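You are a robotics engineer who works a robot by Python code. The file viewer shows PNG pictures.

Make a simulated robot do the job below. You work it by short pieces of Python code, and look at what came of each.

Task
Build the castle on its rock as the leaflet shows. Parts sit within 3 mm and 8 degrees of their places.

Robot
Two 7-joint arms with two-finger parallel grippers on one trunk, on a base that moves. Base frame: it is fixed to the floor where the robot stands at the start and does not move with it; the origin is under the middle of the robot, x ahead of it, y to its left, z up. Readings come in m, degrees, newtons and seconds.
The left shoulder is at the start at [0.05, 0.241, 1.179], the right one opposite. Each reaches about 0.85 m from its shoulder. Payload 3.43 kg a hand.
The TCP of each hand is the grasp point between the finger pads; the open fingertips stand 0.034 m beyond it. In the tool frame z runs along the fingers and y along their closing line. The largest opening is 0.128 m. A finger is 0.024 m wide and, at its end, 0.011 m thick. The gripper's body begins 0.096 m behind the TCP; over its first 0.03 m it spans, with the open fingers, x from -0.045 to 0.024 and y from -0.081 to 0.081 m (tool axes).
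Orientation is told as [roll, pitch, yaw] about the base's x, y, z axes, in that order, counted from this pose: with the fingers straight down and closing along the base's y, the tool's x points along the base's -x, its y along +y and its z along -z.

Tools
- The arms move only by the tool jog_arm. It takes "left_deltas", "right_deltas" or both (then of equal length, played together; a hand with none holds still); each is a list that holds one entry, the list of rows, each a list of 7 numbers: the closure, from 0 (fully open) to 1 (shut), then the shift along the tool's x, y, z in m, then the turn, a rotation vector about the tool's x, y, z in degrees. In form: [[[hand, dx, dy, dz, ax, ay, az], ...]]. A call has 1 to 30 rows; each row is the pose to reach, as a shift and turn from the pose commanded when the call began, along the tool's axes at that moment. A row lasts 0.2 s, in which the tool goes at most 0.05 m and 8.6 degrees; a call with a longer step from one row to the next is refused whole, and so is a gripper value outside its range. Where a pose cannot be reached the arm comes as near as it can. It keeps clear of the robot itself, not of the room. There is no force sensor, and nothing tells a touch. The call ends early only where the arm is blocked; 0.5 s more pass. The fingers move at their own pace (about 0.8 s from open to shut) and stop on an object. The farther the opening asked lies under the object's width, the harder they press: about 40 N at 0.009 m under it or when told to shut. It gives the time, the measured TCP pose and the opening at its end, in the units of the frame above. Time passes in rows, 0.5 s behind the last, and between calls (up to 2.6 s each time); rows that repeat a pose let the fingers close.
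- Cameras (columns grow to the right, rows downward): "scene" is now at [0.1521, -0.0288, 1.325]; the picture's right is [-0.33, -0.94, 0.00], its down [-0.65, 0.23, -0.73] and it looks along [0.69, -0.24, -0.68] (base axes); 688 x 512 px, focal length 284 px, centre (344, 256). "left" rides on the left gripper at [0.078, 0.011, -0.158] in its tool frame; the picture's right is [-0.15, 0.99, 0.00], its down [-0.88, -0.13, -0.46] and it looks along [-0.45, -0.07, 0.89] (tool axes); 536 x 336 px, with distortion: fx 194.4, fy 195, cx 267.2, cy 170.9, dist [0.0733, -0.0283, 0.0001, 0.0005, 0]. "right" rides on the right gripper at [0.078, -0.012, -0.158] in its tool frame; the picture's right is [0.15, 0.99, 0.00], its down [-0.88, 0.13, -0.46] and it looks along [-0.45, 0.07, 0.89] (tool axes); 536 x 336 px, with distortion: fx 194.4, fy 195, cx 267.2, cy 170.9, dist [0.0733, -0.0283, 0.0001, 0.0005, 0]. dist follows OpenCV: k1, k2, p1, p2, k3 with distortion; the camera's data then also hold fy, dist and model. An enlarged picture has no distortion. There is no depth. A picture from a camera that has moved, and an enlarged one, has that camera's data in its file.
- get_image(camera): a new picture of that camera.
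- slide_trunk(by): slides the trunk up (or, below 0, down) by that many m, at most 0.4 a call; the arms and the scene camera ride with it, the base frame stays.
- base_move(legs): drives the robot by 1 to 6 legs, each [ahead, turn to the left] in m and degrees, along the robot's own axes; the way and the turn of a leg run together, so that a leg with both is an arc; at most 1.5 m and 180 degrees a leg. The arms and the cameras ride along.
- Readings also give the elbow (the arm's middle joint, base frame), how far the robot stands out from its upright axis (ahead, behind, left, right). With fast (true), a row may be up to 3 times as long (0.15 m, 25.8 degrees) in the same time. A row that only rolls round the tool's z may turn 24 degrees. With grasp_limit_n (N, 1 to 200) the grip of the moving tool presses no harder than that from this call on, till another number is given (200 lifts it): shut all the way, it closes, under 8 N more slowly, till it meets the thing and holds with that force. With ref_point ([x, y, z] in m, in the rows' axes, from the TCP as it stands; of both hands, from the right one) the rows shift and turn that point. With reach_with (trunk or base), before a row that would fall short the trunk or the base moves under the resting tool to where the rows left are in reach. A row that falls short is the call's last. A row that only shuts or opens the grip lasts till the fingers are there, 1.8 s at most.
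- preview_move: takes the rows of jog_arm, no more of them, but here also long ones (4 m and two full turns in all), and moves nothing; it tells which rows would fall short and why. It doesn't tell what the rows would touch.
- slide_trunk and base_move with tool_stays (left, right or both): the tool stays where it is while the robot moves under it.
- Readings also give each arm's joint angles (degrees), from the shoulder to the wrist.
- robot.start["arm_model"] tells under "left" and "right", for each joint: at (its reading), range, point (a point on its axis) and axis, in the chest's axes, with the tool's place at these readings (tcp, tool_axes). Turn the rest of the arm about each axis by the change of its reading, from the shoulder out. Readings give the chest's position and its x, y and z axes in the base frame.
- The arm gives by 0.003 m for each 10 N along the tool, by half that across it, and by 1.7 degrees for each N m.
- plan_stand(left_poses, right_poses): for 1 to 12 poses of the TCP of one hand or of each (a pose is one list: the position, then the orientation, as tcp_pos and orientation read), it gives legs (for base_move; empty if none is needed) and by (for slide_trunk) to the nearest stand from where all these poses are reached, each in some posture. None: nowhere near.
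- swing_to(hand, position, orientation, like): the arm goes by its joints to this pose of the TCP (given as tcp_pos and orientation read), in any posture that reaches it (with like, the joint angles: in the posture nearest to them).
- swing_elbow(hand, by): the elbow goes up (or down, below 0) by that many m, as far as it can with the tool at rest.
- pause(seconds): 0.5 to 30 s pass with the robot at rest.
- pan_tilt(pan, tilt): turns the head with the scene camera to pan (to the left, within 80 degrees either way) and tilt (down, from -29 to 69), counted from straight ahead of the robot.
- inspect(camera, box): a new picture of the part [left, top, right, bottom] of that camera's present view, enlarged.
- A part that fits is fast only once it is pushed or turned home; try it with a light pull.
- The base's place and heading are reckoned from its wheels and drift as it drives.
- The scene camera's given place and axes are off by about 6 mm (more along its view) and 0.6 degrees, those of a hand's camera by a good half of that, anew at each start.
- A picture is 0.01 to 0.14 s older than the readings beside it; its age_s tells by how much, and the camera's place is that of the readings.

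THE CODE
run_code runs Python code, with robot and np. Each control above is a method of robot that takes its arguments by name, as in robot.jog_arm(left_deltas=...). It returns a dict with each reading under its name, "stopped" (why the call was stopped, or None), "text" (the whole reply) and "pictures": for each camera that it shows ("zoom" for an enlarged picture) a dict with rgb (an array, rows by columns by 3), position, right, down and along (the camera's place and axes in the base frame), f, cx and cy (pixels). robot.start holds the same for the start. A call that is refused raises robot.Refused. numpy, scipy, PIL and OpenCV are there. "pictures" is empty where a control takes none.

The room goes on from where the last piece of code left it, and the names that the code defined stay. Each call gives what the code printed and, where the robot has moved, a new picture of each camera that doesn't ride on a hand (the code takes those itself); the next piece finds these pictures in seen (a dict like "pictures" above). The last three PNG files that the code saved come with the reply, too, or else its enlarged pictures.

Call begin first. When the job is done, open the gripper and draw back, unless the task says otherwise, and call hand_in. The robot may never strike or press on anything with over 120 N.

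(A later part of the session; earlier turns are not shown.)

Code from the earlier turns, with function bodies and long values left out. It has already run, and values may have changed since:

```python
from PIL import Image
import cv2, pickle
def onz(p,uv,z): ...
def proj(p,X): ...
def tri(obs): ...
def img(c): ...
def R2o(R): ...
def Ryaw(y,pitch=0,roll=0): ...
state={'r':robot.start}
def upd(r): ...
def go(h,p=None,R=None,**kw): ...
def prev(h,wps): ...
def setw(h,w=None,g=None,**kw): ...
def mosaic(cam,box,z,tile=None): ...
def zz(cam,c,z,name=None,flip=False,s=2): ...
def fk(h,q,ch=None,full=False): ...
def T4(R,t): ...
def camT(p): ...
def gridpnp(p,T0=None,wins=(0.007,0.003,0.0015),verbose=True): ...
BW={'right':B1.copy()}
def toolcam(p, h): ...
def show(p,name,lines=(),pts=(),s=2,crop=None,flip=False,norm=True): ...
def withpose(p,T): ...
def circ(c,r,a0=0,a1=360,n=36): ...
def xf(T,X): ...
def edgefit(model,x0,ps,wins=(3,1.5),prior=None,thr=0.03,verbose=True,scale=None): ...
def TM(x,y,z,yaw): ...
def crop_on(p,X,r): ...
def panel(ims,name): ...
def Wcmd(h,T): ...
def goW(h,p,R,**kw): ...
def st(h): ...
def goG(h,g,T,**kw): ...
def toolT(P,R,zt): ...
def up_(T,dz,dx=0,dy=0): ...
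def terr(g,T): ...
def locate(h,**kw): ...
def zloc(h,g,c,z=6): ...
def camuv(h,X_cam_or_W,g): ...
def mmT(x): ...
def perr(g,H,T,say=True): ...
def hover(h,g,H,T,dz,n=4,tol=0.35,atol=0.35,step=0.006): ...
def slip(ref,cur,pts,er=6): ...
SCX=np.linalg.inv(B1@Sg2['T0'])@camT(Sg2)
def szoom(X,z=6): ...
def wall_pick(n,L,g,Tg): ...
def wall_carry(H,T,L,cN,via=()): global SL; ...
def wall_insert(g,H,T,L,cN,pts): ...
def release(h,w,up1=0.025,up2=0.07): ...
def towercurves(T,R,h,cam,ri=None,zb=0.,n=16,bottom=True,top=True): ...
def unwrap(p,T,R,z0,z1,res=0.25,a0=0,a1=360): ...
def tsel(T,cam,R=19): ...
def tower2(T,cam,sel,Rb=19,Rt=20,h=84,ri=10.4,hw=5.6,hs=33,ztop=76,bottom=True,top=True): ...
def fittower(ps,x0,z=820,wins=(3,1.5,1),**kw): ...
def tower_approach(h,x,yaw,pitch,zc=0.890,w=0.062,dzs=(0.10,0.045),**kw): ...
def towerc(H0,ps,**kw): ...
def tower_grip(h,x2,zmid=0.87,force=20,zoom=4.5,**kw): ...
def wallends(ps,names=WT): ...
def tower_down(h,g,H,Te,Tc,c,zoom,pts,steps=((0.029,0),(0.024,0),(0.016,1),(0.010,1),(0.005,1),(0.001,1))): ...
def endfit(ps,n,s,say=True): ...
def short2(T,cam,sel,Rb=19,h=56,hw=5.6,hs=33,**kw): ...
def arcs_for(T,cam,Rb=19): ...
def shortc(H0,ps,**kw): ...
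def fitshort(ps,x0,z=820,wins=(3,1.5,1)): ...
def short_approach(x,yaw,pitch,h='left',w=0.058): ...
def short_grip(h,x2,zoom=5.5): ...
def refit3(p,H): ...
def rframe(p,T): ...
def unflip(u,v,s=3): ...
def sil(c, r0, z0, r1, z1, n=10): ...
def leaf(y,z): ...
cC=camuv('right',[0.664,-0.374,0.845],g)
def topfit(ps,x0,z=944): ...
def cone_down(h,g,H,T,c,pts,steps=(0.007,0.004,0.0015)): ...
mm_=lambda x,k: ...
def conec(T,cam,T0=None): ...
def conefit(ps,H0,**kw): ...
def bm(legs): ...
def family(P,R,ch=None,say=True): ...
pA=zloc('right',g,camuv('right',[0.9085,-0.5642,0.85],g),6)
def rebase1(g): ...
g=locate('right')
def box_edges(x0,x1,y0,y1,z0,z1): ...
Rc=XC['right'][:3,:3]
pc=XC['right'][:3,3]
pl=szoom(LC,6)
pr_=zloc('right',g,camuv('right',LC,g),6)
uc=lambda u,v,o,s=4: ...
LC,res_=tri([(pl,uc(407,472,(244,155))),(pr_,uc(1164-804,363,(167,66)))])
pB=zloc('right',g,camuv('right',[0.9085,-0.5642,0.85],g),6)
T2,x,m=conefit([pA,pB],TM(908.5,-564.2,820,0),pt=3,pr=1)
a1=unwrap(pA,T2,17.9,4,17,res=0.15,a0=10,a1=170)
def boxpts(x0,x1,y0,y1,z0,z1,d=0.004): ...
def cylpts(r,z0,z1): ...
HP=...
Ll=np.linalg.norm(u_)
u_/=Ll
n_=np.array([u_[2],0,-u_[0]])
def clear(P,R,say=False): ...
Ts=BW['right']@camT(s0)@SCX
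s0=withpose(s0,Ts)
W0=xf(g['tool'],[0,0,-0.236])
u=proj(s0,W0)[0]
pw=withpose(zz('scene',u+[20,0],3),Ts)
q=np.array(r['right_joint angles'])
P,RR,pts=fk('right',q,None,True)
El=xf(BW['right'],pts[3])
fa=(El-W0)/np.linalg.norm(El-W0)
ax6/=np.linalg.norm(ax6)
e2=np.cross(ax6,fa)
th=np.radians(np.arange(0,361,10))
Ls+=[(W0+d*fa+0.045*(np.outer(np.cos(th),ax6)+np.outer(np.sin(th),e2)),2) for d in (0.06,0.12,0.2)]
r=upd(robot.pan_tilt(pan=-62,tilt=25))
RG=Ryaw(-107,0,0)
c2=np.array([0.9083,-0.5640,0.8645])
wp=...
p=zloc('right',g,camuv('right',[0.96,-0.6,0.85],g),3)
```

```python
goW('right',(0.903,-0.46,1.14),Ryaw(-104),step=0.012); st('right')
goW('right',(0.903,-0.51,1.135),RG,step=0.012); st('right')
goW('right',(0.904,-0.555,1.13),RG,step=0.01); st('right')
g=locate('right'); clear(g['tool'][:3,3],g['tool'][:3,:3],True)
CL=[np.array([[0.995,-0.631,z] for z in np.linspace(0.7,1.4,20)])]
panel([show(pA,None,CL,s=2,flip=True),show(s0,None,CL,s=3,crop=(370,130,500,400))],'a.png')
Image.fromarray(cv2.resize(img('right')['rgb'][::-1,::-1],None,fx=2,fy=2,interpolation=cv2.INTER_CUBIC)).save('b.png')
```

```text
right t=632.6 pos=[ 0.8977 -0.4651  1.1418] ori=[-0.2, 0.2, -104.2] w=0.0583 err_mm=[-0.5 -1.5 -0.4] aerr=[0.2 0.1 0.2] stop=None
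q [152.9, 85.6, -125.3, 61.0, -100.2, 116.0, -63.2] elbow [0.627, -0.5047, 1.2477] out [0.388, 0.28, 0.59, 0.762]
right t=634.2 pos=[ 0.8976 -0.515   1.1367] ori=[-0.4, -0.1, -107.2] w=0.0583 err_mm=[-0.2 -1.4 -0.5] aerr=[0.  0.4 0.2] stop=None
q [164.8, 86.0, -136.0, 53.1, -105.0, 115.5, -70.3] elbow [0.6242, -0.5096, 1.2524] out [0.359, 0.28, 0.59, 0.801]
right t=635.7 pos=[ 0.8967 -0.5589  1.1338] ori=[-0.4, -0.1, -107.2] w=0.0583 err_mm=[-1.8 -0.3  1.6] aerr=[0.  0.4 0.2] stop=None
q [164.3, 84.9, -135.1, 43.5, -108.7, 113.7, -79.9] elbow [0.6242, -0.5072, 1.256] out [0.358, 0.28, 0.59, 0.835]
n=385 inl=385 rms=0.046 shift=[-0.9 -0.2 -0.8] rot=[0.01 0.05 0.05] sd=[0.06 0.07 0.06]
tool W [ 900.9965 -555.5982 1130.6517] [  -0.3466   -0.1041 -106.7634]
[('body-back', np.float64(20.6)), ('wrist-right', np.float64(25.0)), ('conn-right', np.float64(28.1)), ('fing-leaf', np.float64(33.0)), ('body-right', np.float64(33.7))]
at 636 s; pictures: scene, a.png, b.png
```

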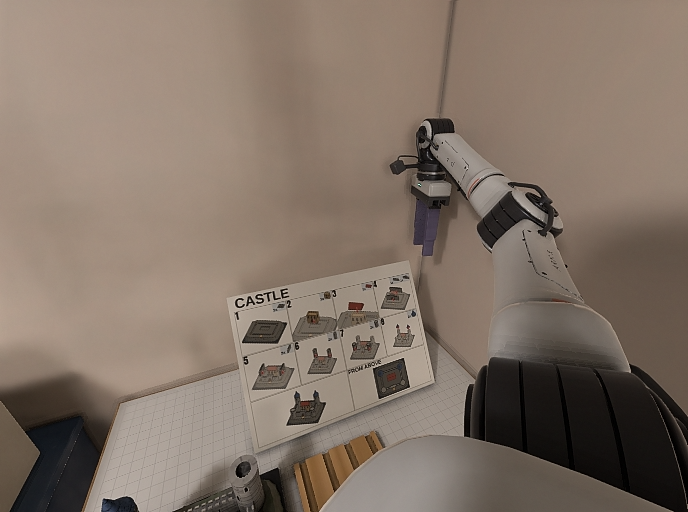

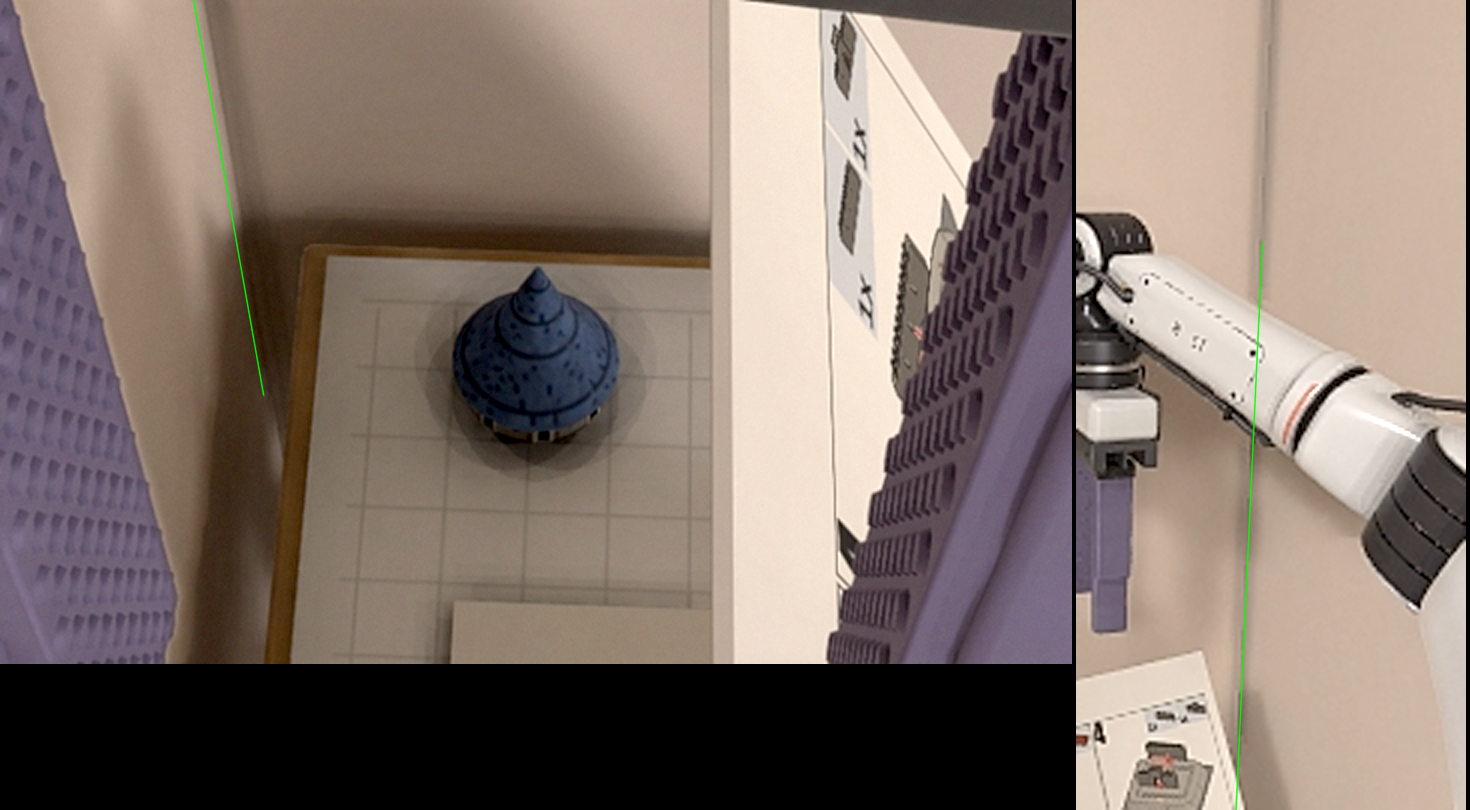

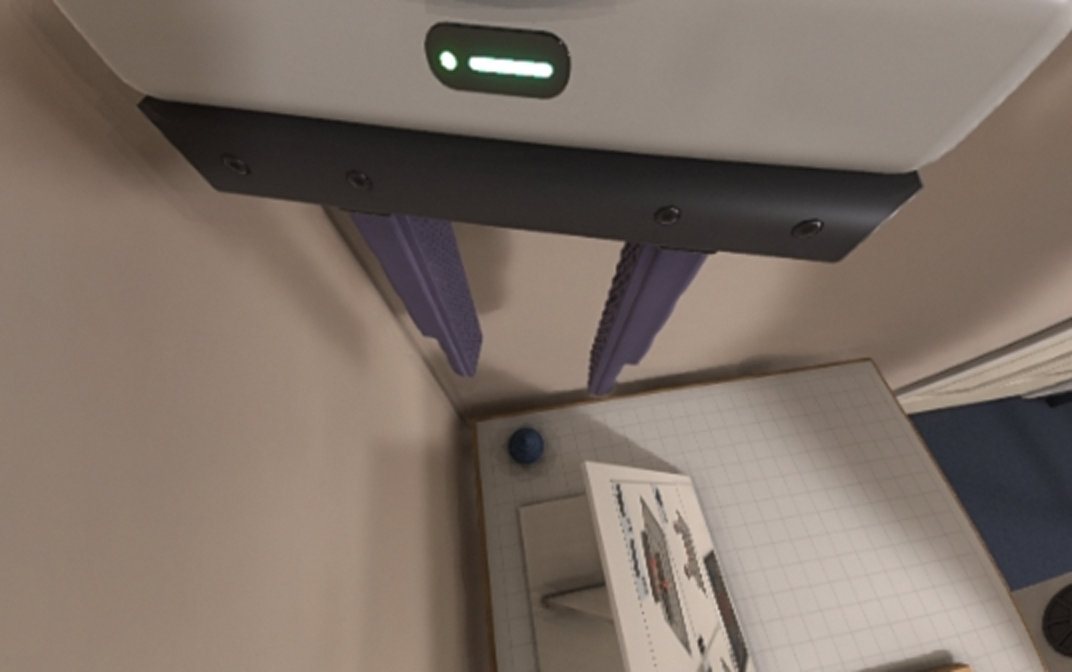

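```python
def stepto(P,R,step=0.01):
    global g
    goG('right',g,T4(R,np.array(P,float)),step=step,quiet=True); g=locate('right'); clear(g['tool'][:3,3],g['tool'][:3,:3],True); st('right')
for z in (1.08,1.03,0.98):
    stepto((0.907,-0.5635,z),RG)
p=zloc('right',g,camuv('right',[0.9083,-0.564,0.845],g),6)
T2,x,m=conefit([p,pA,pB],TM(908.3,-563.9,820,0),pt=3,pr=1); print(T2[:3,3]*1000)
Image.fromarray(cv2.resize(img('right')['rgb'][::-1,::-1],None,fx=2,fy=2,interpolation=cv2.INTER_CUBIC)).save('b.png')
```

```text
n=327 inl=327 rms=0.031 shift=[-1.5 -0.9 -1. ] rot=[ 0.02 -0.02 -0.03] sd=[0.04 0.04 0.04]
tool W [ 907.1708 -564.2411 1078.3488] [   0.1093    0.324  -107.2469]
[('wrist-right', np.float64(14.9)), ('body-back', np.float64(15.8)), ('conn-right', np.float64(18.6)), ('body-right', np.float64(23.8)), ('flange-right', np.float64(27.4))]
q [161.6, 90.5, -134.4, 45.5, -109.9, 108.6, -79.7] elbow [0.6242, -0.5116, 1.2241] out [0.358, 0.28, 0.59, 0.845]
n=261 inl=261 rms=0.027 shift=[-2.7  0.2 -0.6] rot=[-0.01 -0.01 -0.04] sd=[0.03 0.03 0.03]
tool W [ 906.8473 -562.8343 1030.3037] [   0.115    -0.1106 -107.2614]
[('body-back', np.float64(15.9)), ('wrist-right', np.float64(18.2)), ('conn-right', np.float64(20.9)), ('body-right', np.float64(26.2)), ('flange-right', np.float64(30.1))]
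q [152.7, 95.2, -130.6, 49.6, -108.3, 103.4, -77.5] elbow [0.6124, -0.5237, 1.205] out [0.358, 0.28, 0.591, 0.843]
n=182 inl=182 rms=0.025 shift=[-2.1 -0.4 -0.3] rot=[ 0.01 -0.1  -0.05] sd=[0.03 0.03 0.03]
tool W [ 906.7437 -563.5523  980.7127] [   0.0895   -0.0668 -106.7731]
[('body-back', np.float64(16.0)), ('wrist-right', np.float64(17.3)), ('conn-right', np.float64(20.2)), ('body-leaf', np.float64(22.7)), ('body-right', np.float64(25.8))]
q [144.5, 97.1, -133.2, 50.3, -101.7, 94.7, -77.0] elbow [0.6052, -0.5258, 1.1966] out [0.358, 0.28, 0.591, 0.844]
n 191 of 206 inl 175 med 0.21 x [-0.13  0.05  0.52 -0.18  0.15  0.16] sd [0.03 0.05 0.12 0.09 0.09 0.99]
[ 908.1198 -563.9015  820.5197]
at 642 s; pictures: scene, b.png
```

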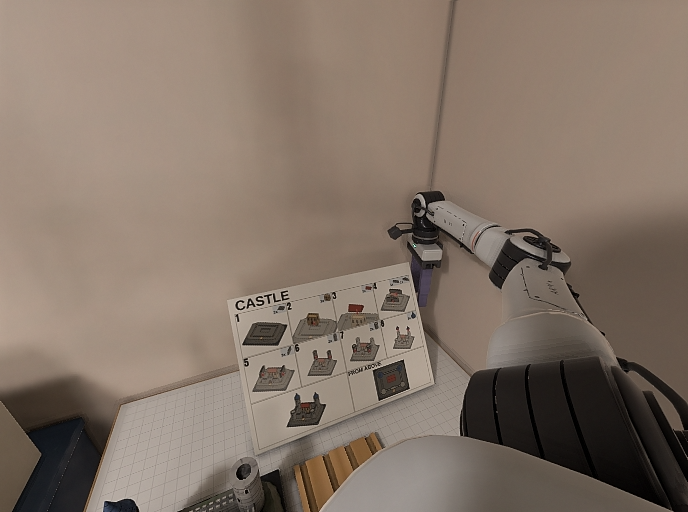

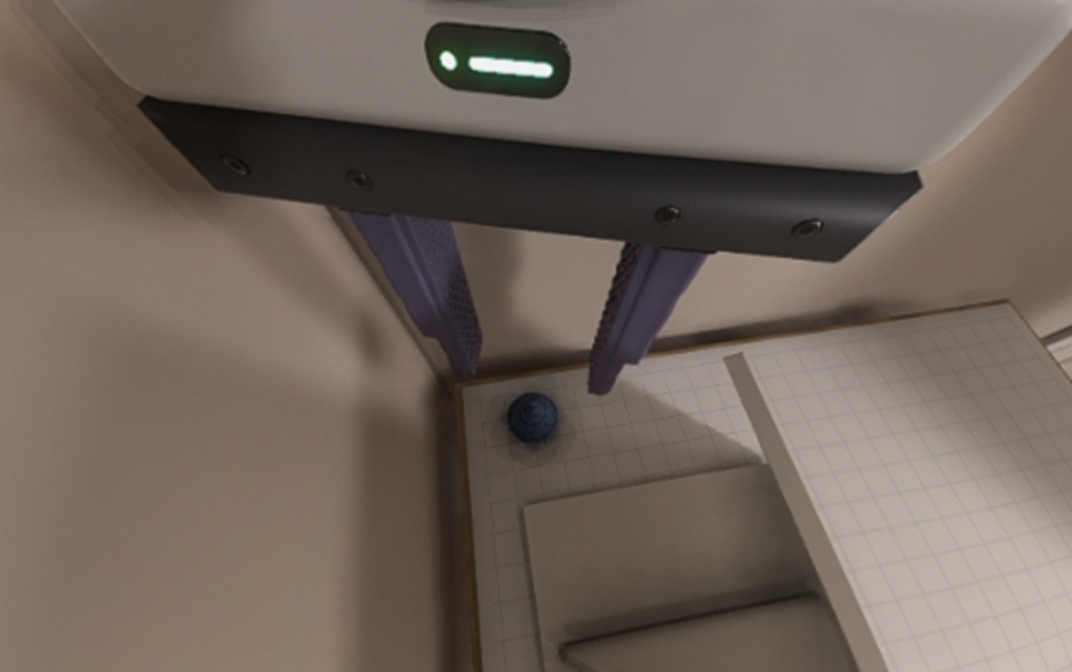

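```python
TC2=TM(908.15,-563.9,820,9.7)
TGrip2=toolT((0.90815,-0.5639,0.8305),RG,0.034)
for z in (0.945,0.915,0.888):
    stepto((0.9085,-0.5639,z),RG,step=0.006)
p=zloc('right',g,camuv('right',[0.9083,-0.564,0.845],g),5)
x=edgefit(lambda x,k: conec(TM(x[0],x[1],820,0),p['position'],TC2),[908.15,-563.9],[p],wins=(4,2,1))
show(p,'a.png',conec(TM(x[0],x[1],820,0),p['position']),s=2)
s0=img('scene'); pw=zz('scene',(415,265),5,'b.png')
```

```text
n=77 inl=77 rms=0.018 shift=[-2.1 -0.1 -0.2] rot=[-0.02 -0.12 -0.04] sd=[0.04 0.06 0.03]
tool W [ 908.6916 -564.2149  944.3021] [   0.1182   -0.0841 -106.7613]
[('body-back', np.float64(14.1)), ('wrist-right', np.float64(16.7)), ('body-leaf', np.float64(16.8)), ('conn-right', np.float64(19.5)), ('cam-leaf', np.float64(24.3))]
q [139.1, 95.6, -140.9, 48.3, -92.0, 85.7, -77.3] elbow [0.6087, -0.5259, 1.2047] out [0.358, 0.28, 0.592, 0.845]
n=92 inl=92 rms=0.017 shift=[-2.2 -0.6  0.2] rot=[ 0.    0.03 -0.06] sd=[0.02 0.04 0.02]
tool W [ 909.0184 -564.518   915.3905] [  -0.43     -0.005  -107.2801]
[('body-back', np.float64(12.6)), ('wrist-right', np.float64(15.3)), ('body-leaf', np.float64(16.5)), ('cam-leaf', np.float64(17.6)), ('conn-right', np.float64(18.6))]
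q [130.0, 91.5, -147.7, 45.2, -78.0, 77.3, -78.8] elbow [0.615, -0.5173, 1.219] out [0.358, 0.28, 0.592, 0.847]
n=92 inl=92 rms=0.016 shift=[-2.9  0.5  0.5] rot=[ 0.04 -0.04  0.07] sd=[0.02 0.03 0.01]
tool W [ 908.6863 -562.2062  887.8045] [   0.0297   -0.0468 -107.2482]
[('wrist-leaf', np.float64(10.5)), ('body-leaf', np.float64(13.8)), ('body-back', np.float64(14.0)), ('cam-leaf', np.float64(18.2)), ('wrist-right', np.float64(18.5))]
q [117.7, 88.7, -147.8, 44.6, -67.2, 69.8, -80.1] elbow [0.624, -0.5077, 1.2225] out [0.358, 0.28, 0.592, 0.844]
n 64 of 78 inl 59 med 0.24 x [ 908.06 -563.98] sd [0.02 0.02]
at 648 s; pictures: scene, a.png, b.png
```

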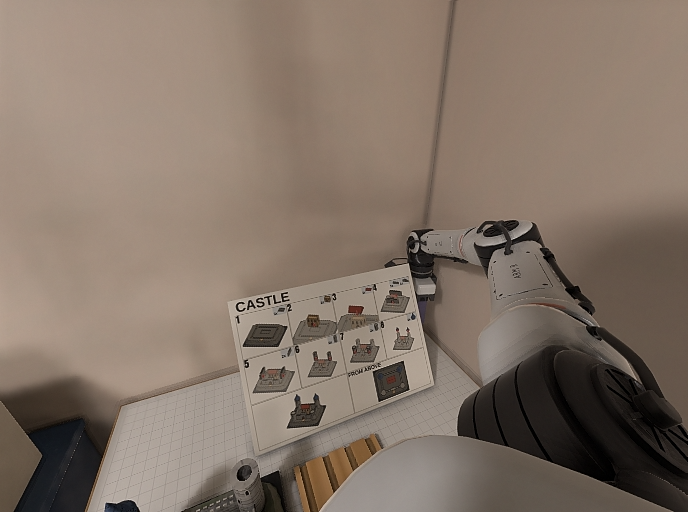

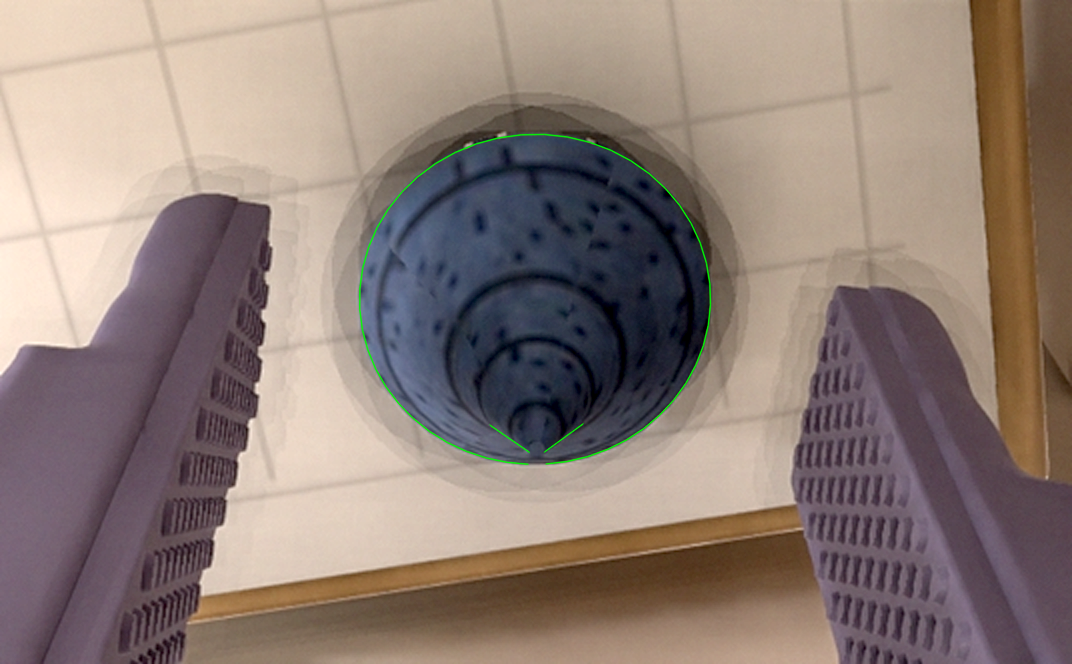

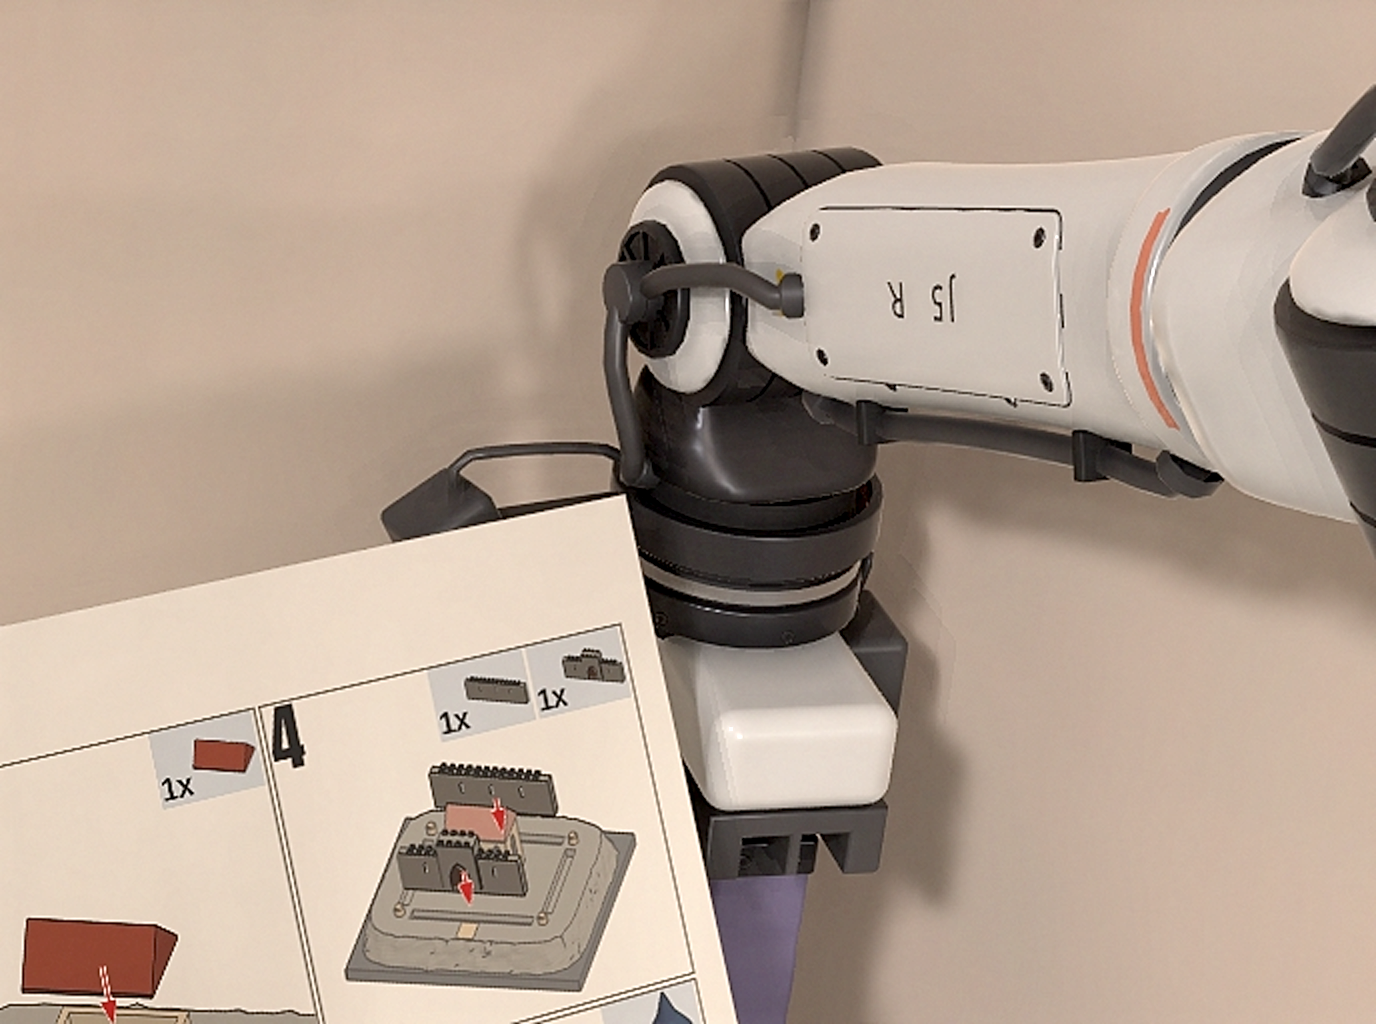

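```python
TC2=TM(908.1,-563.95,820,9.7)
TGrip2=toolT((0.9081,-0.56395,0.8305),RG,0.034)
stepto((0.9081,-0.56395,0.873),RG,step=0.004)
for i in range(3):
    goG('right',g,TGrip2,step=0.003,quiet=True); g=locate('right',verbose=False); e,a=terr(g,TGrip2)
    if np.abs(e).max()<0.55: break
clear(g['tool'][:3,3],g['tool'][:3,:3],True); st('right')
p=zloc('right',g,cC,5)
x=edgefit(lambda x,k: conec(TM(x[0],x[1],820,0),p['position'],TC2),[908.15,-563.9],[p],wins=(4,2,1))
show(p,'a.png',conec(TM(x[0],x[1],820,0),p['position']),s=2)
```

```text
n=83 inl=83 rms=0.015 shift=[-2.8  0.   0.6] rot=[ 0.13 -0.07 -0.03] sd=[0.01 0.02 0.01]
tool W [ 907.7266 -564.3361  872.7136] [   0.029    -0.0531 -106.7474]
[('wrist-leaf', np.float64(11.1)), ('body-back', np.float64(15.0)), ('wrist-right', np.float64(16.4)), ('body-leaf', np.float64(16.4)), ('conn-right', np.float64(19.3))]
q [109.6, 86.4, -147.8, 42.7, -59.2, 66.1, -83.1] elbow [0.6335, -0.5008, 1.2253] out [0.358, 0.28, 0.592, 0.845]
tool err mm [-0.64  0.02  0.61] deg [-0.06 -0.01  0.25]
tool err mm [ 0.29 -0.56 -0.36] deg [ 0.4  -0.2  -0.24]
tool err mm [-0.67  0.04 -0.38] deg [-0.06 -0.02 -0.25]
[('wrist-leaf', np.float64(10.6)), ('body-back', np.float64(15.3)), ('body-leaf', np.float64(16.3)), ('wrist-right', np.float64(16.8)), ('conn-right', np.float64(19.7))]
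q [107.2, 85.8, -147.6, 42.4, -57.1, 65.1, -83.1] elbow [0.6363, -0.5024, 1.2191] out [0.358, 0.28, 0.591, 0.845]
n 65 of 78 inl 53 med 0.22 x [ 908.04 -563.99] sd [0.02 0.02]
at 653 s; pictures: scene, a.png
```

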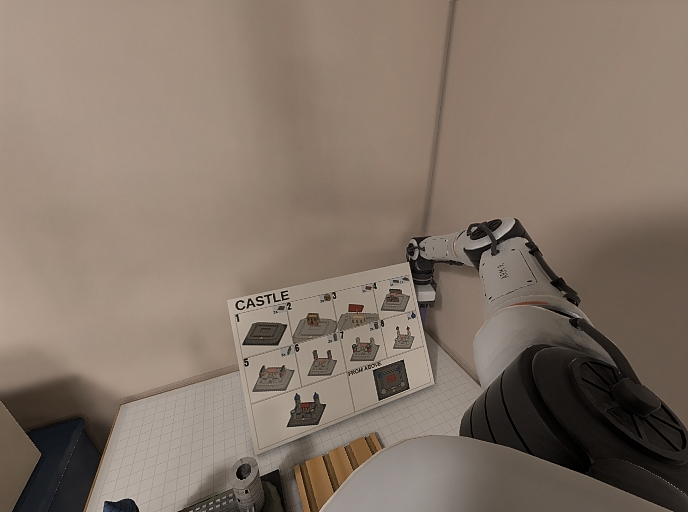

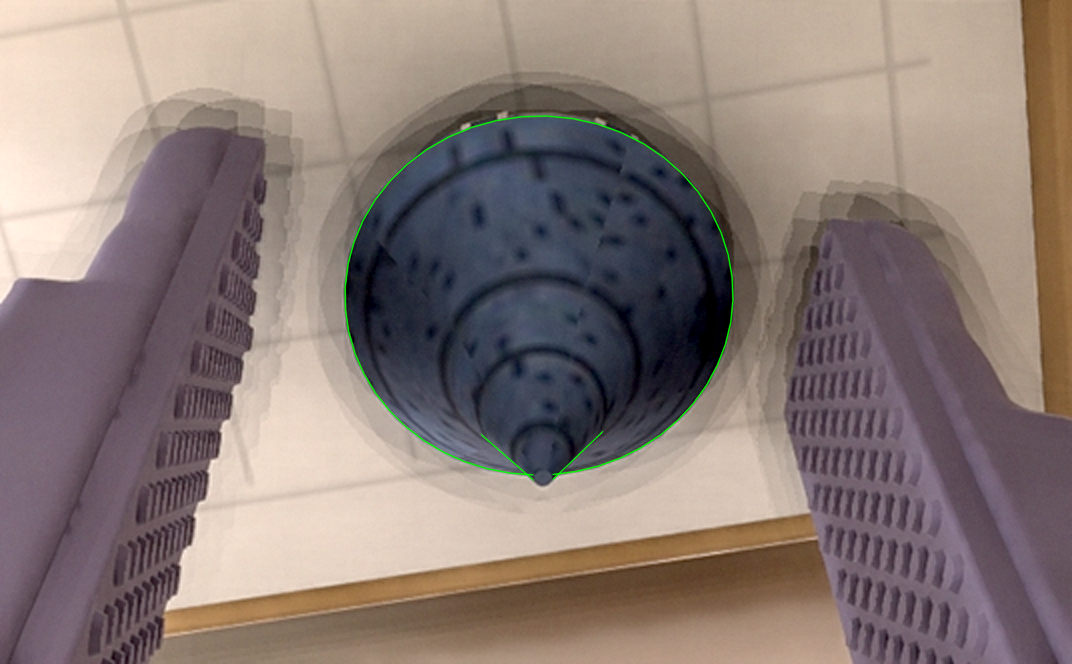

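```python
setw('right',g=1.0,grasp_limit_n=14)
g=locate('right'); terr(g,TGrip2)
HC20=np.linalg.inv(g['tool'])@TC2
pt=toolcam(zz('right',cC,6),'right')
HC2,x,m=conefit([pt],HC20,pt=1.0,pr=2.0); print(np.round(HC2[:3,3]*1000,2))
show(pt,'a.png',m(x,0),s=2)
ptsC=[xf(HC2,circ((0,0,0.0171),0.0195))]
if 0.038<state['r']['right_width']<0.041:
    stepto((0.9083,-0.564,0.885),RG,step=0.004)
    slip(pt,zz('right',cC,6),ptsC)
```

```text
right t=655.0 pos=[ 0.9055 -0.5664  0.8663] ori=[0.1, -0.1, -107.4] w=0.0393 err_mm=[-0.9  0.8 -0.9] aerr=[ 0.2  0.  -0.1] stop=None
n=87 inl=87 rms=0.016 shift=[-3.  -0.5  0.1] rot=[ 0.05  0.06 -0.06] sd=[0.01 0.02 0.01]
tool W [ 907.8013 -563.1148  864.1775] [   0.0311   -0.0727 -107.0752]
tool err mm [-0.3   0.84 -0.32] deg [-0.08 -0.01 -0.08]
n 76 of 78 inl 61 med 0.19 x [-0.34  0.29  0.43 -0.01  0.01  3.79] sd [0.05 0.16 0.4  0.09 0.06 3.1 ]
[-0.55  0.07 43.75]
n=90 inl=90 rms=0.015 shift=[-1.5  0.8 -0.5] rot=[ 0.03  0.07 -0.07] sd=[0.01 0.03 0.01]
tool W [ 908.9364 -563.9231  885.9441] [   0.0259   -0.0938 -107.0855]
[('wrist-leaf', np.float64(11.2)), ('body-back', np.float64(13.7)), ('body-leaf', np.float64(15.6)), ('wrist-right', np.float64(16.9)), ('cam-leaf', np.float64(18.4))]
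q [114.1, 88.8, -143.4, 44.2, -67.8, 70.4, -80.5] elbow [0.6255, -0.5089, 1.218] out [0.358, 0.28, 0.591, 0.845]
slip: cc 0.98 mean [ 0.   -0.01] max 0.02 mm
at 658 s; pictures: scene, a.png
```

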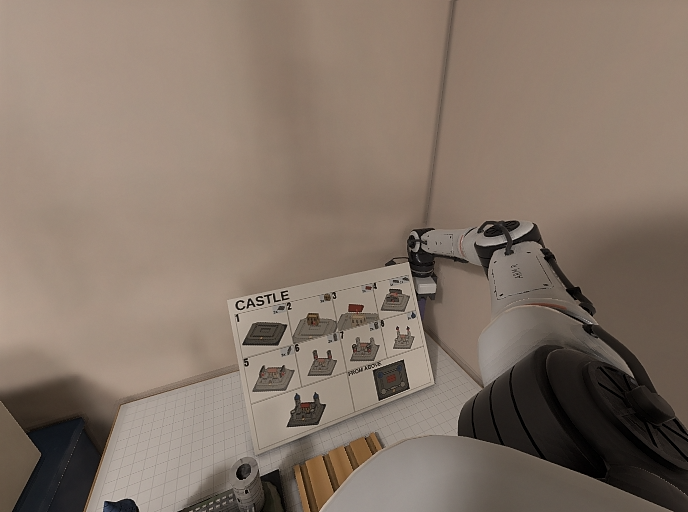

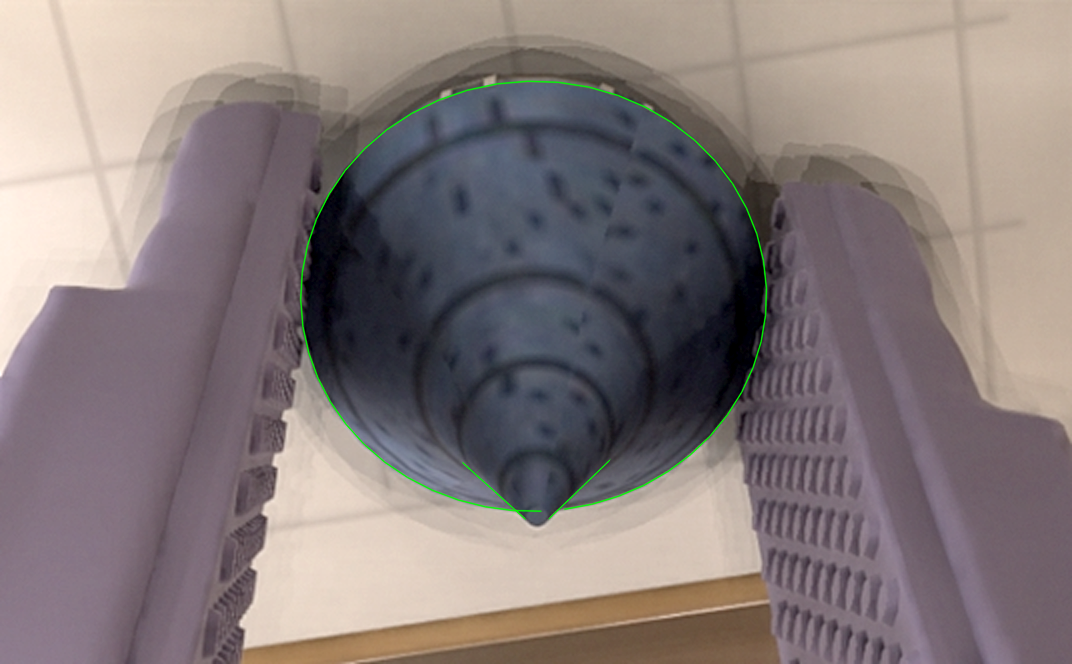

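```python
x[5]=0; Cp=T4(np.eye(3),[0,0,0.0171]); HC2=HC20@Cp@mmT(x)@np.linalg.inv(Cp)
for z in (0.915,0.95,1.0,1.05,1.10):
    stepto((0.908,-0.5635,z),RG,step=0.008)
slip(pt,zz('right',cC,6),ptsC)
wp=[Wcmd('right',T4(R_,P_)) for P_,R_ in [((0.903,-0.555,1.152),Ryaw(-107,0,6)),((0.895,-0.46,1.155),Ryaw(-104,0,8)),((0.85,-0.30,1.155),Ryaw(-90,0,8)),((0.73,-0.16,1.12),Ryaw(-70,0,3)),((0.64,-0.10,1.06),Ryaw(-70,0,0))]]
prev('right',wp)
```

```text
n=103 inl=103 rms=0.017 shift=[-2.  -0.5 -0.6] rot=[ 0.02  0.07 -0.06] sd=[0.02 0.05 0.02]
tool W [ 907.2171 -564.5344  914.3237] [   0.0303   -0.1027 -107.0819]
[('cam-leaf', np.float64(14.4)), ('body-back', np.float64(15.5)), ('body-leaf', np.float64(16.2)), ('wrist-right', np.float64(16.4)), ('conn-right', np.float64(19.2))]
q [119.8, 92.9, -134.9, 47.3, -80.9, 78.0, -77.8] elbow [0.6139, -0.5215, 1.2118] out [0.358, 0.28, 0.591, 0.845]
n=84 inl=84 rms=0.020 shift=[-3.3 -0.4  0.4] rot=[ 0.07 -0.19 -0.08] sd=[0.04 0.08 0.03]
tool W [ 907.9605 -563.1727  950.3893] [   0.0615   -0.0821 -106.5968]
[('body-back', np.float64(14.8)), ('body-leaf', np.float64(17.2)), ('wrist-right', np.float64(17.7)), ('conn-right', np.float64(20.6)), ('body-right', np.float64(26.4))]
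q [122.4, 94.7, -125.7, 49.2, -89.8, 85.8, -77.0] elbow [0.6048, -0.5265, 1.2122] out [0.358, 0.28, 0.591, 0.844]
n=239 inl=239 rms=0.026 shift=[-1.7  0.2  0.2] rot=[-0.01 -0.05 -0.07] sd=[0.03 0.03 0.03]
tool W [ 908.3712 -564.0072 1000.5658] [   0.0455    0.0067 -107.0898]
[('body-back', np.float64(14.4)), ('wrist-right', np.float64(16.6)), ('conn-right', np.float64(19.5)), ('body-right', np.float64(24.9)), ('body-leaf', np.float64(27.0))]
q [124.6, 94.6, -115.3, 49.3, -98.0, 95.2, -76.9] elbow [0.6062, -0.524, 1.2125] out [0.358, 0.28, 0.591, 0.845]
n=296 inl=296 rms=0.029 shift=[-3.1 -1.2 -0.3] rot=[-0.01 -0.02 -0.08] sd=[0.03 0.03 0.03]
tool W [ 909.0813 -563.7933 1049.3347] [   0.0229   -0.0085 -107.0935]
[('body-back', np.float64(13.6)), ('wrist-right', np.float64(16.8)), ('conn-right', np.float64(19.7)), ('body-right', np.float64(25.1)), ('flange-right', np.float64(28.8))]
q [126.8, 92.3, -107.4, 47.3, -104.4, 103.1, -78.2] elbow [0.6196, -0.5177, 1.2244] out [0.358, 0.28, 0.591, 0.845]
n=379 inl=379 rms=0.031 shift=[-1.9 -0.5 -0.2] rot=[ 0.07 -0.03 -0.08] sd=[0.03 0.04 0.03]
tool W [ 907.6464 -563.7701 1099.5252] [  -0.3907    0.1755 -107.0965]
[('body-back', np.float64(14.2)), ('wrist-right', np.float64(15.3)), ('conn-right', np.float64(19.0)), ('body-right', np.float64(24.4)), ('flange-right', np.float64(27.8))]
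q [130.0, 88.0, -101.0, 42.6, -111.1, 110.4, -81.1] elbow [0.6275, -0.5073, 1.24] out [0.358, 0.28, 0.591, 0.846]
slip: cc 0.94 mean [-0.   -0.01] max 0.04 mm
every row is in reach
at 668 s; pictures: scene, 2091_zoom.png, 2092_zoom.png, 2093_zoom.png
```

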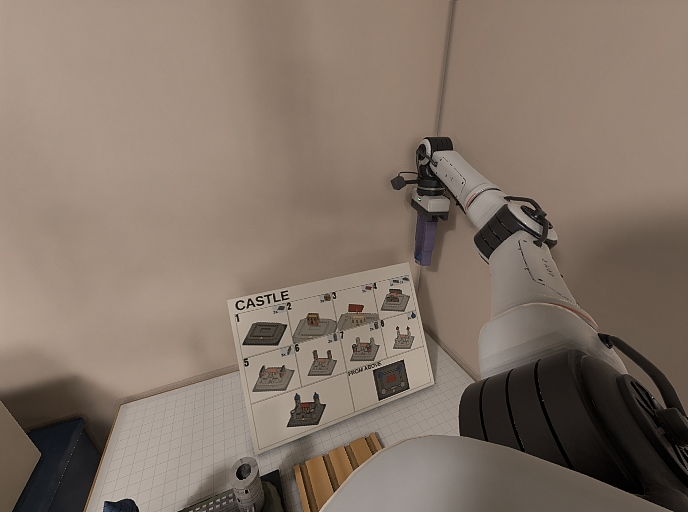

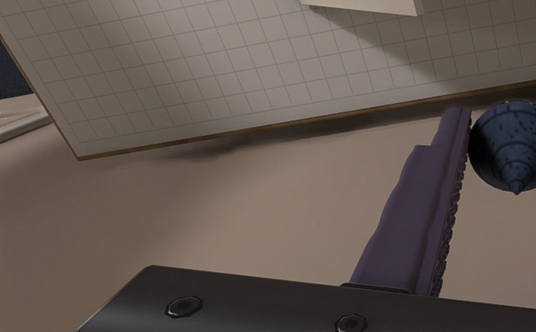

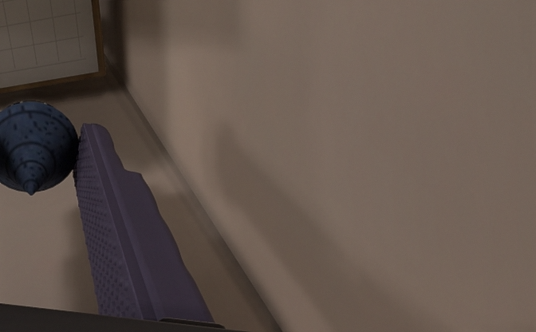

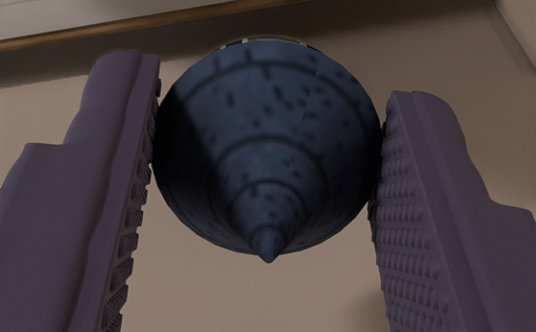

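```python
go('right',*wp[0],step=0.01); st('right')
g=locate('right'); zb=xf(g['tool']@HC2,[0,0,0])[2]; print('peg bottom z',zb)
assert zb>1.10
go('right',*wp[1],step=0.015,quiet=True); st('right')
go('right',*wp[2],step=0.02,quiet=True); st('right')
go('right',*wp[3],step=0.025,quiet=True); st('right')
r=upd(robot.pan_tilt(pan=-30,tilt=45))
goW('right',(0.66,-0.15,1.06),Ryaw(-70.8,0,0),step=0.02); st('right')
g=locate('right'); PT=[zloc('right',g,camuv('right',[0.6315,-0.079,0.93],g),4)]
goW('right',(0.635,-0.12,1.05),Ryaw(-70.8,0,0),step=0.02); st('right')
g=locate('right'); PT+=[zloc('right',g,camuv('right',[0.6315,-0.079,0.93],g),4)]
xr2,mr=topfit(PT,(631.49,-79.3),944.2)
pt2=toolcam(zz('right',cC,6),'right'); slip(pt,pt2,ptsC)
H_,x,m=conefit([pt2],HC2,pt=0.5,pr=2.0); print(np.round(H_[:3,3]*1000,2),np.round(HC2[:3,3]*1000,2))
panel([show(p,None,mr(xr2,k),s=2,crop=crop_on(p,xr2[:3]/1000,110)) for k,p in enumerate(PT)]+[show(pt2,None,m(x,0),s=2)],'a.png')
```

```text
right t=670.9 pos=[ 0.8972 -0.5585  1.1532] ori=[5.9, 0.1, -107.4] w=0.0393 err_mm=[-0.3  0.1 -1. ] aerr=[ 0.1  0.1 -0. ] stop=None
q [119.2, 91.7, -79.6, 55.3, -117.5, 115.3, -76.3] elbow [0.6158, -0.5194, 1.2443] out [0.358, 0.28, 0.592, 0.825]
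n=357 inl=357 rms=0.032 shift=[-2.5  0.1 -0.1] rot=[ 0.03  0.01 -0.09] sd=[0.05 0.06 0.05]
tool W [ 901.1698 -555.2091 1154.2285] [   5.879     0.2197 -107.1123]
peg bottom z 1.110714475474908
q [91.3, 93.2, -59.2, 74.6, -103.9, 114.2, -58.4] elbow [0.6082, -0.5221, 1.2403] out [0.368, 0.28, 0.592, 0.746]
q [87.9, 85.8, -58.1, 95.9, -93.3, 114.5, -40.6] elbow [0.6365, -0.4977, 1.242] out [0.428, 0.28, 0.592, 0.602]
q [88.1, 73.1, -62.9, 116.8, -81.3, 111.5, -24.0] elbow [0.6756, -0.442, 1.2347] out [0.439, 0.28, 0.592, 0.6]
right t=680.9 pos=[ 0.6569 -0.1521  1.0644] ori=[0.1, 0.4, -71.0] w=0.0393 err_mm=[-0.3 -0.1  2.2] aerr=[0.4 0.  0.2] stop=None
q [81.6, 73.9, -65.6, 130.2, -81.1, 103.6, -11.3] elbow [0.677, -0.4434, 1.2286] out [0.398, 0.28, 0.592, 0.6]
n=424 inl=423 rms=0.028 shift=[-1.4 -0.1 -0.4] rot=[ 0.09  0.08 -0.14] sd=[0.02 0.02 0.01]
tool W [ 657.9398 -149.9107 1061.7115] [ -0.1484   0.3174 -70.763 ]
right t=682.5 pos=[ 0.6314 -0.1222  1.0535] ori=[-0.1, 0.1, -71.0] w=0.0393 err_mm=[-1.  -0.3  1.3] aerr=[0.1 0.1 0.2] stop=None
q [80.8, 66.6, -66.8, 131.4, -82.7, 103.3, -3.2] elbow [0.6916, -0.4091, 1.218] out [0.4, 0.28, 0.592, 0.584]
n=416 inl=414 rms=0.031 shift=[0.1 0.1 0.3] rot=[ 0.1   0.08 -0.15] sd=[0.02 0.03 0.01]
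tool W [ 633.7782 -120.04   1051.4117] [ -0.14     0.3166 -70.7715]
n 136 of 132 inl 133 med 0.12 x [631.65 -79.48 944.24  10.41  20.01] sd [0.03 0.02 0.21 0.02 0.03]
slip: cc 0.93 mean [ 0.01 -0.04] max 0.06 mm
n 39 of 78 inl 30 med 0.32 x [ 0.51  1.88  4.44 -0.75  0.39 -0.09] sd [0.03 0.11 0.31 0.18 0.13 2.01]
[ 1.1  -0.32 39.31] [-0.55  0.07 43.75]
at 683 s; pictures: scene, a.png
```

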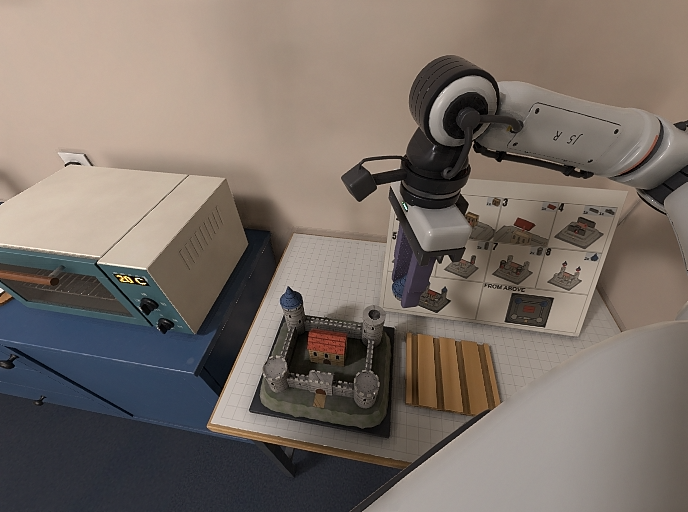

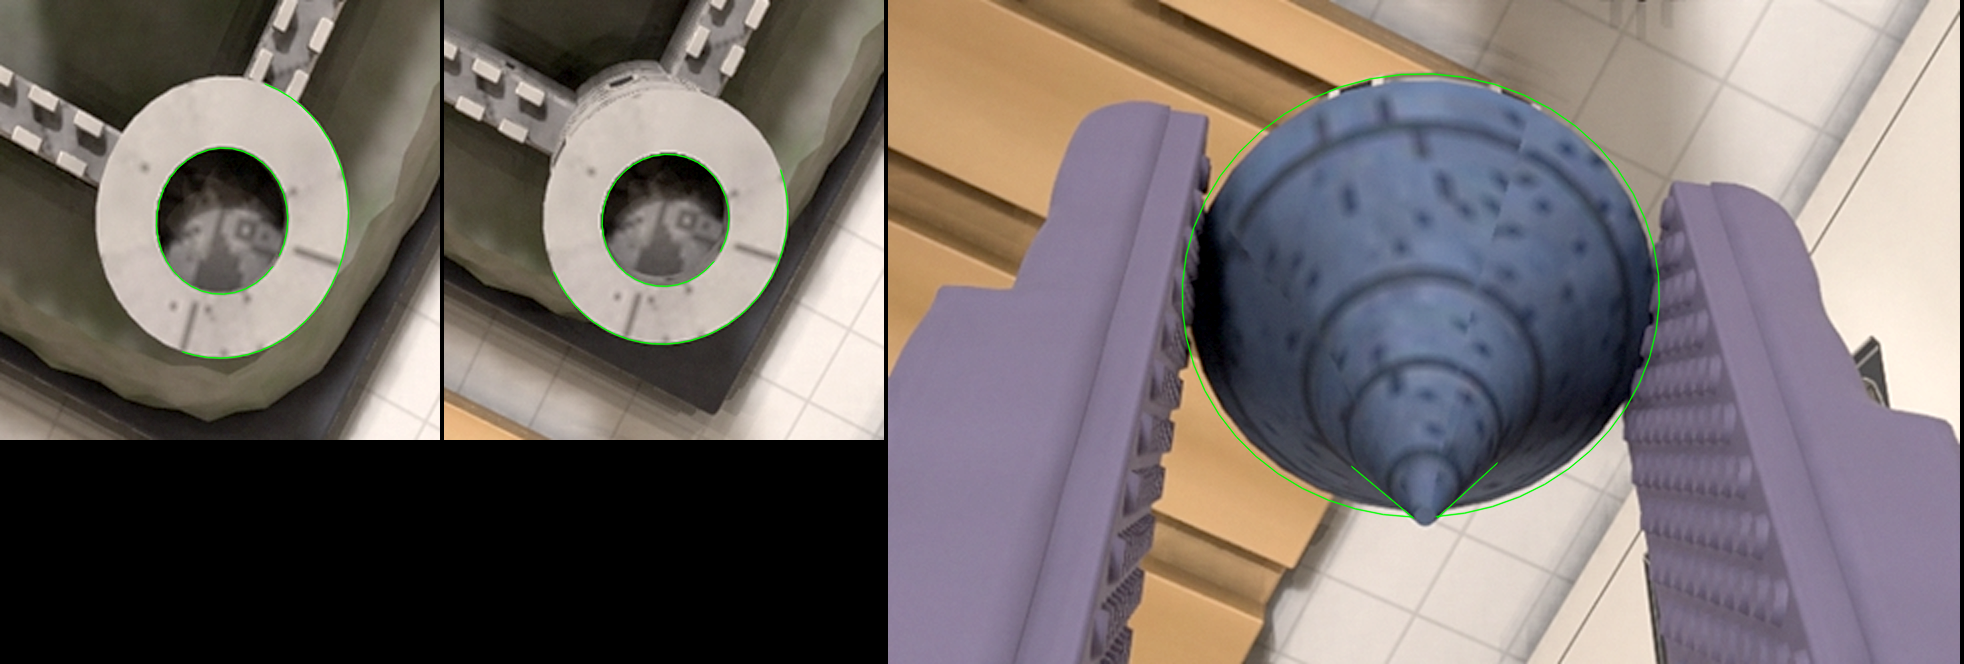

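```python
TCR=TM(631.6,-79.42,936.9,46)
print(R2o((TCR@np.linalg.inv(HC2))[:3,:3]))
goG('right',g,up_(TCR,0.06)@np.linalg.inv(HC2),step=0.015,quiet=True); g=locate('right'); perr(g,HC2,TCR)
goG('right',g,up_(TCR,0.022)@np.linalg.inv(HC2),step=0.01,quiet=True); g=locate('right'); perr(g,HC2,TCR)
g=hover('right',g,HC2,TCR,0.011,n=6,tol=0.3,atol=0.8); st('right')
def sceneloc2(box=[200,230,620,470]):
    m_=mosaic('scene',box,2.5); return gridpnp(m_,BW['right']@camT(m_)@SCX,wins=(0.007,0.003,0.0015))
SL=sceneloc2(); ps_=szoom([0.6316,-0.079,0.955],6); show(ps_,'a.png',conec(g['tool']@HC2,ps_['position'])+[(circ((0.6316,-0.07942,0.9442),0.02,100,260),1)],s=2)
```

```text
[  0.0376  -0.055  -70.7752]
n=419 inl=418 rms=0.036 shift=[-1.3  0.7 -0.2] rot=[-0.04  0.   -0.18] sd=[0.02 0.03 0.01]
tool W [ 629.9562  -78.1088 1040.1065] [  0.1837  -0.0346 -70.795 ]
part err mm [-0.27  1.48 59.46] deg [-0.05 -0.14 -0.02]
n=362 inl=362 rms=0.034 shift=[-0.6  1.  -0. ] rot=[ 0.03  0.05 -0.18] sd=[0.02 0.03 0.01]
tool W [ 631.2319  -79.2852 1002.203 ] [  0.1657  -0.0592 -70.7949]
part err mm [-0.25 -0.26 21.55] deg [-0.06 -0.11 -0.02]
part err mm [-0.31 -0.18 12.3 ] deg [ 0.22  0.3  -0.01]
part err mm [-0.32 -0.2  11.17] deg [ 0.22  0.31 -0.01]
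part err mm [-0.23 -0.25 11.1 ] deg [-0.07 -0.11 -0.  ]
q [75.7, 58.9, -74.2, 127.6, -94.0, 97.3, -0.7] elbow [0.7006, -0.372, 1.1963] out [0.425, 0.28, 0.592, 0.56]
n=428 inl=424 rms=0.049 shift=[-1.   1.3 -0.1] rot=[-0.   -0.01 -0.1 ] sd=[0.06 0.06 0.02]
at 689 s; pictures: scene, a.png
```

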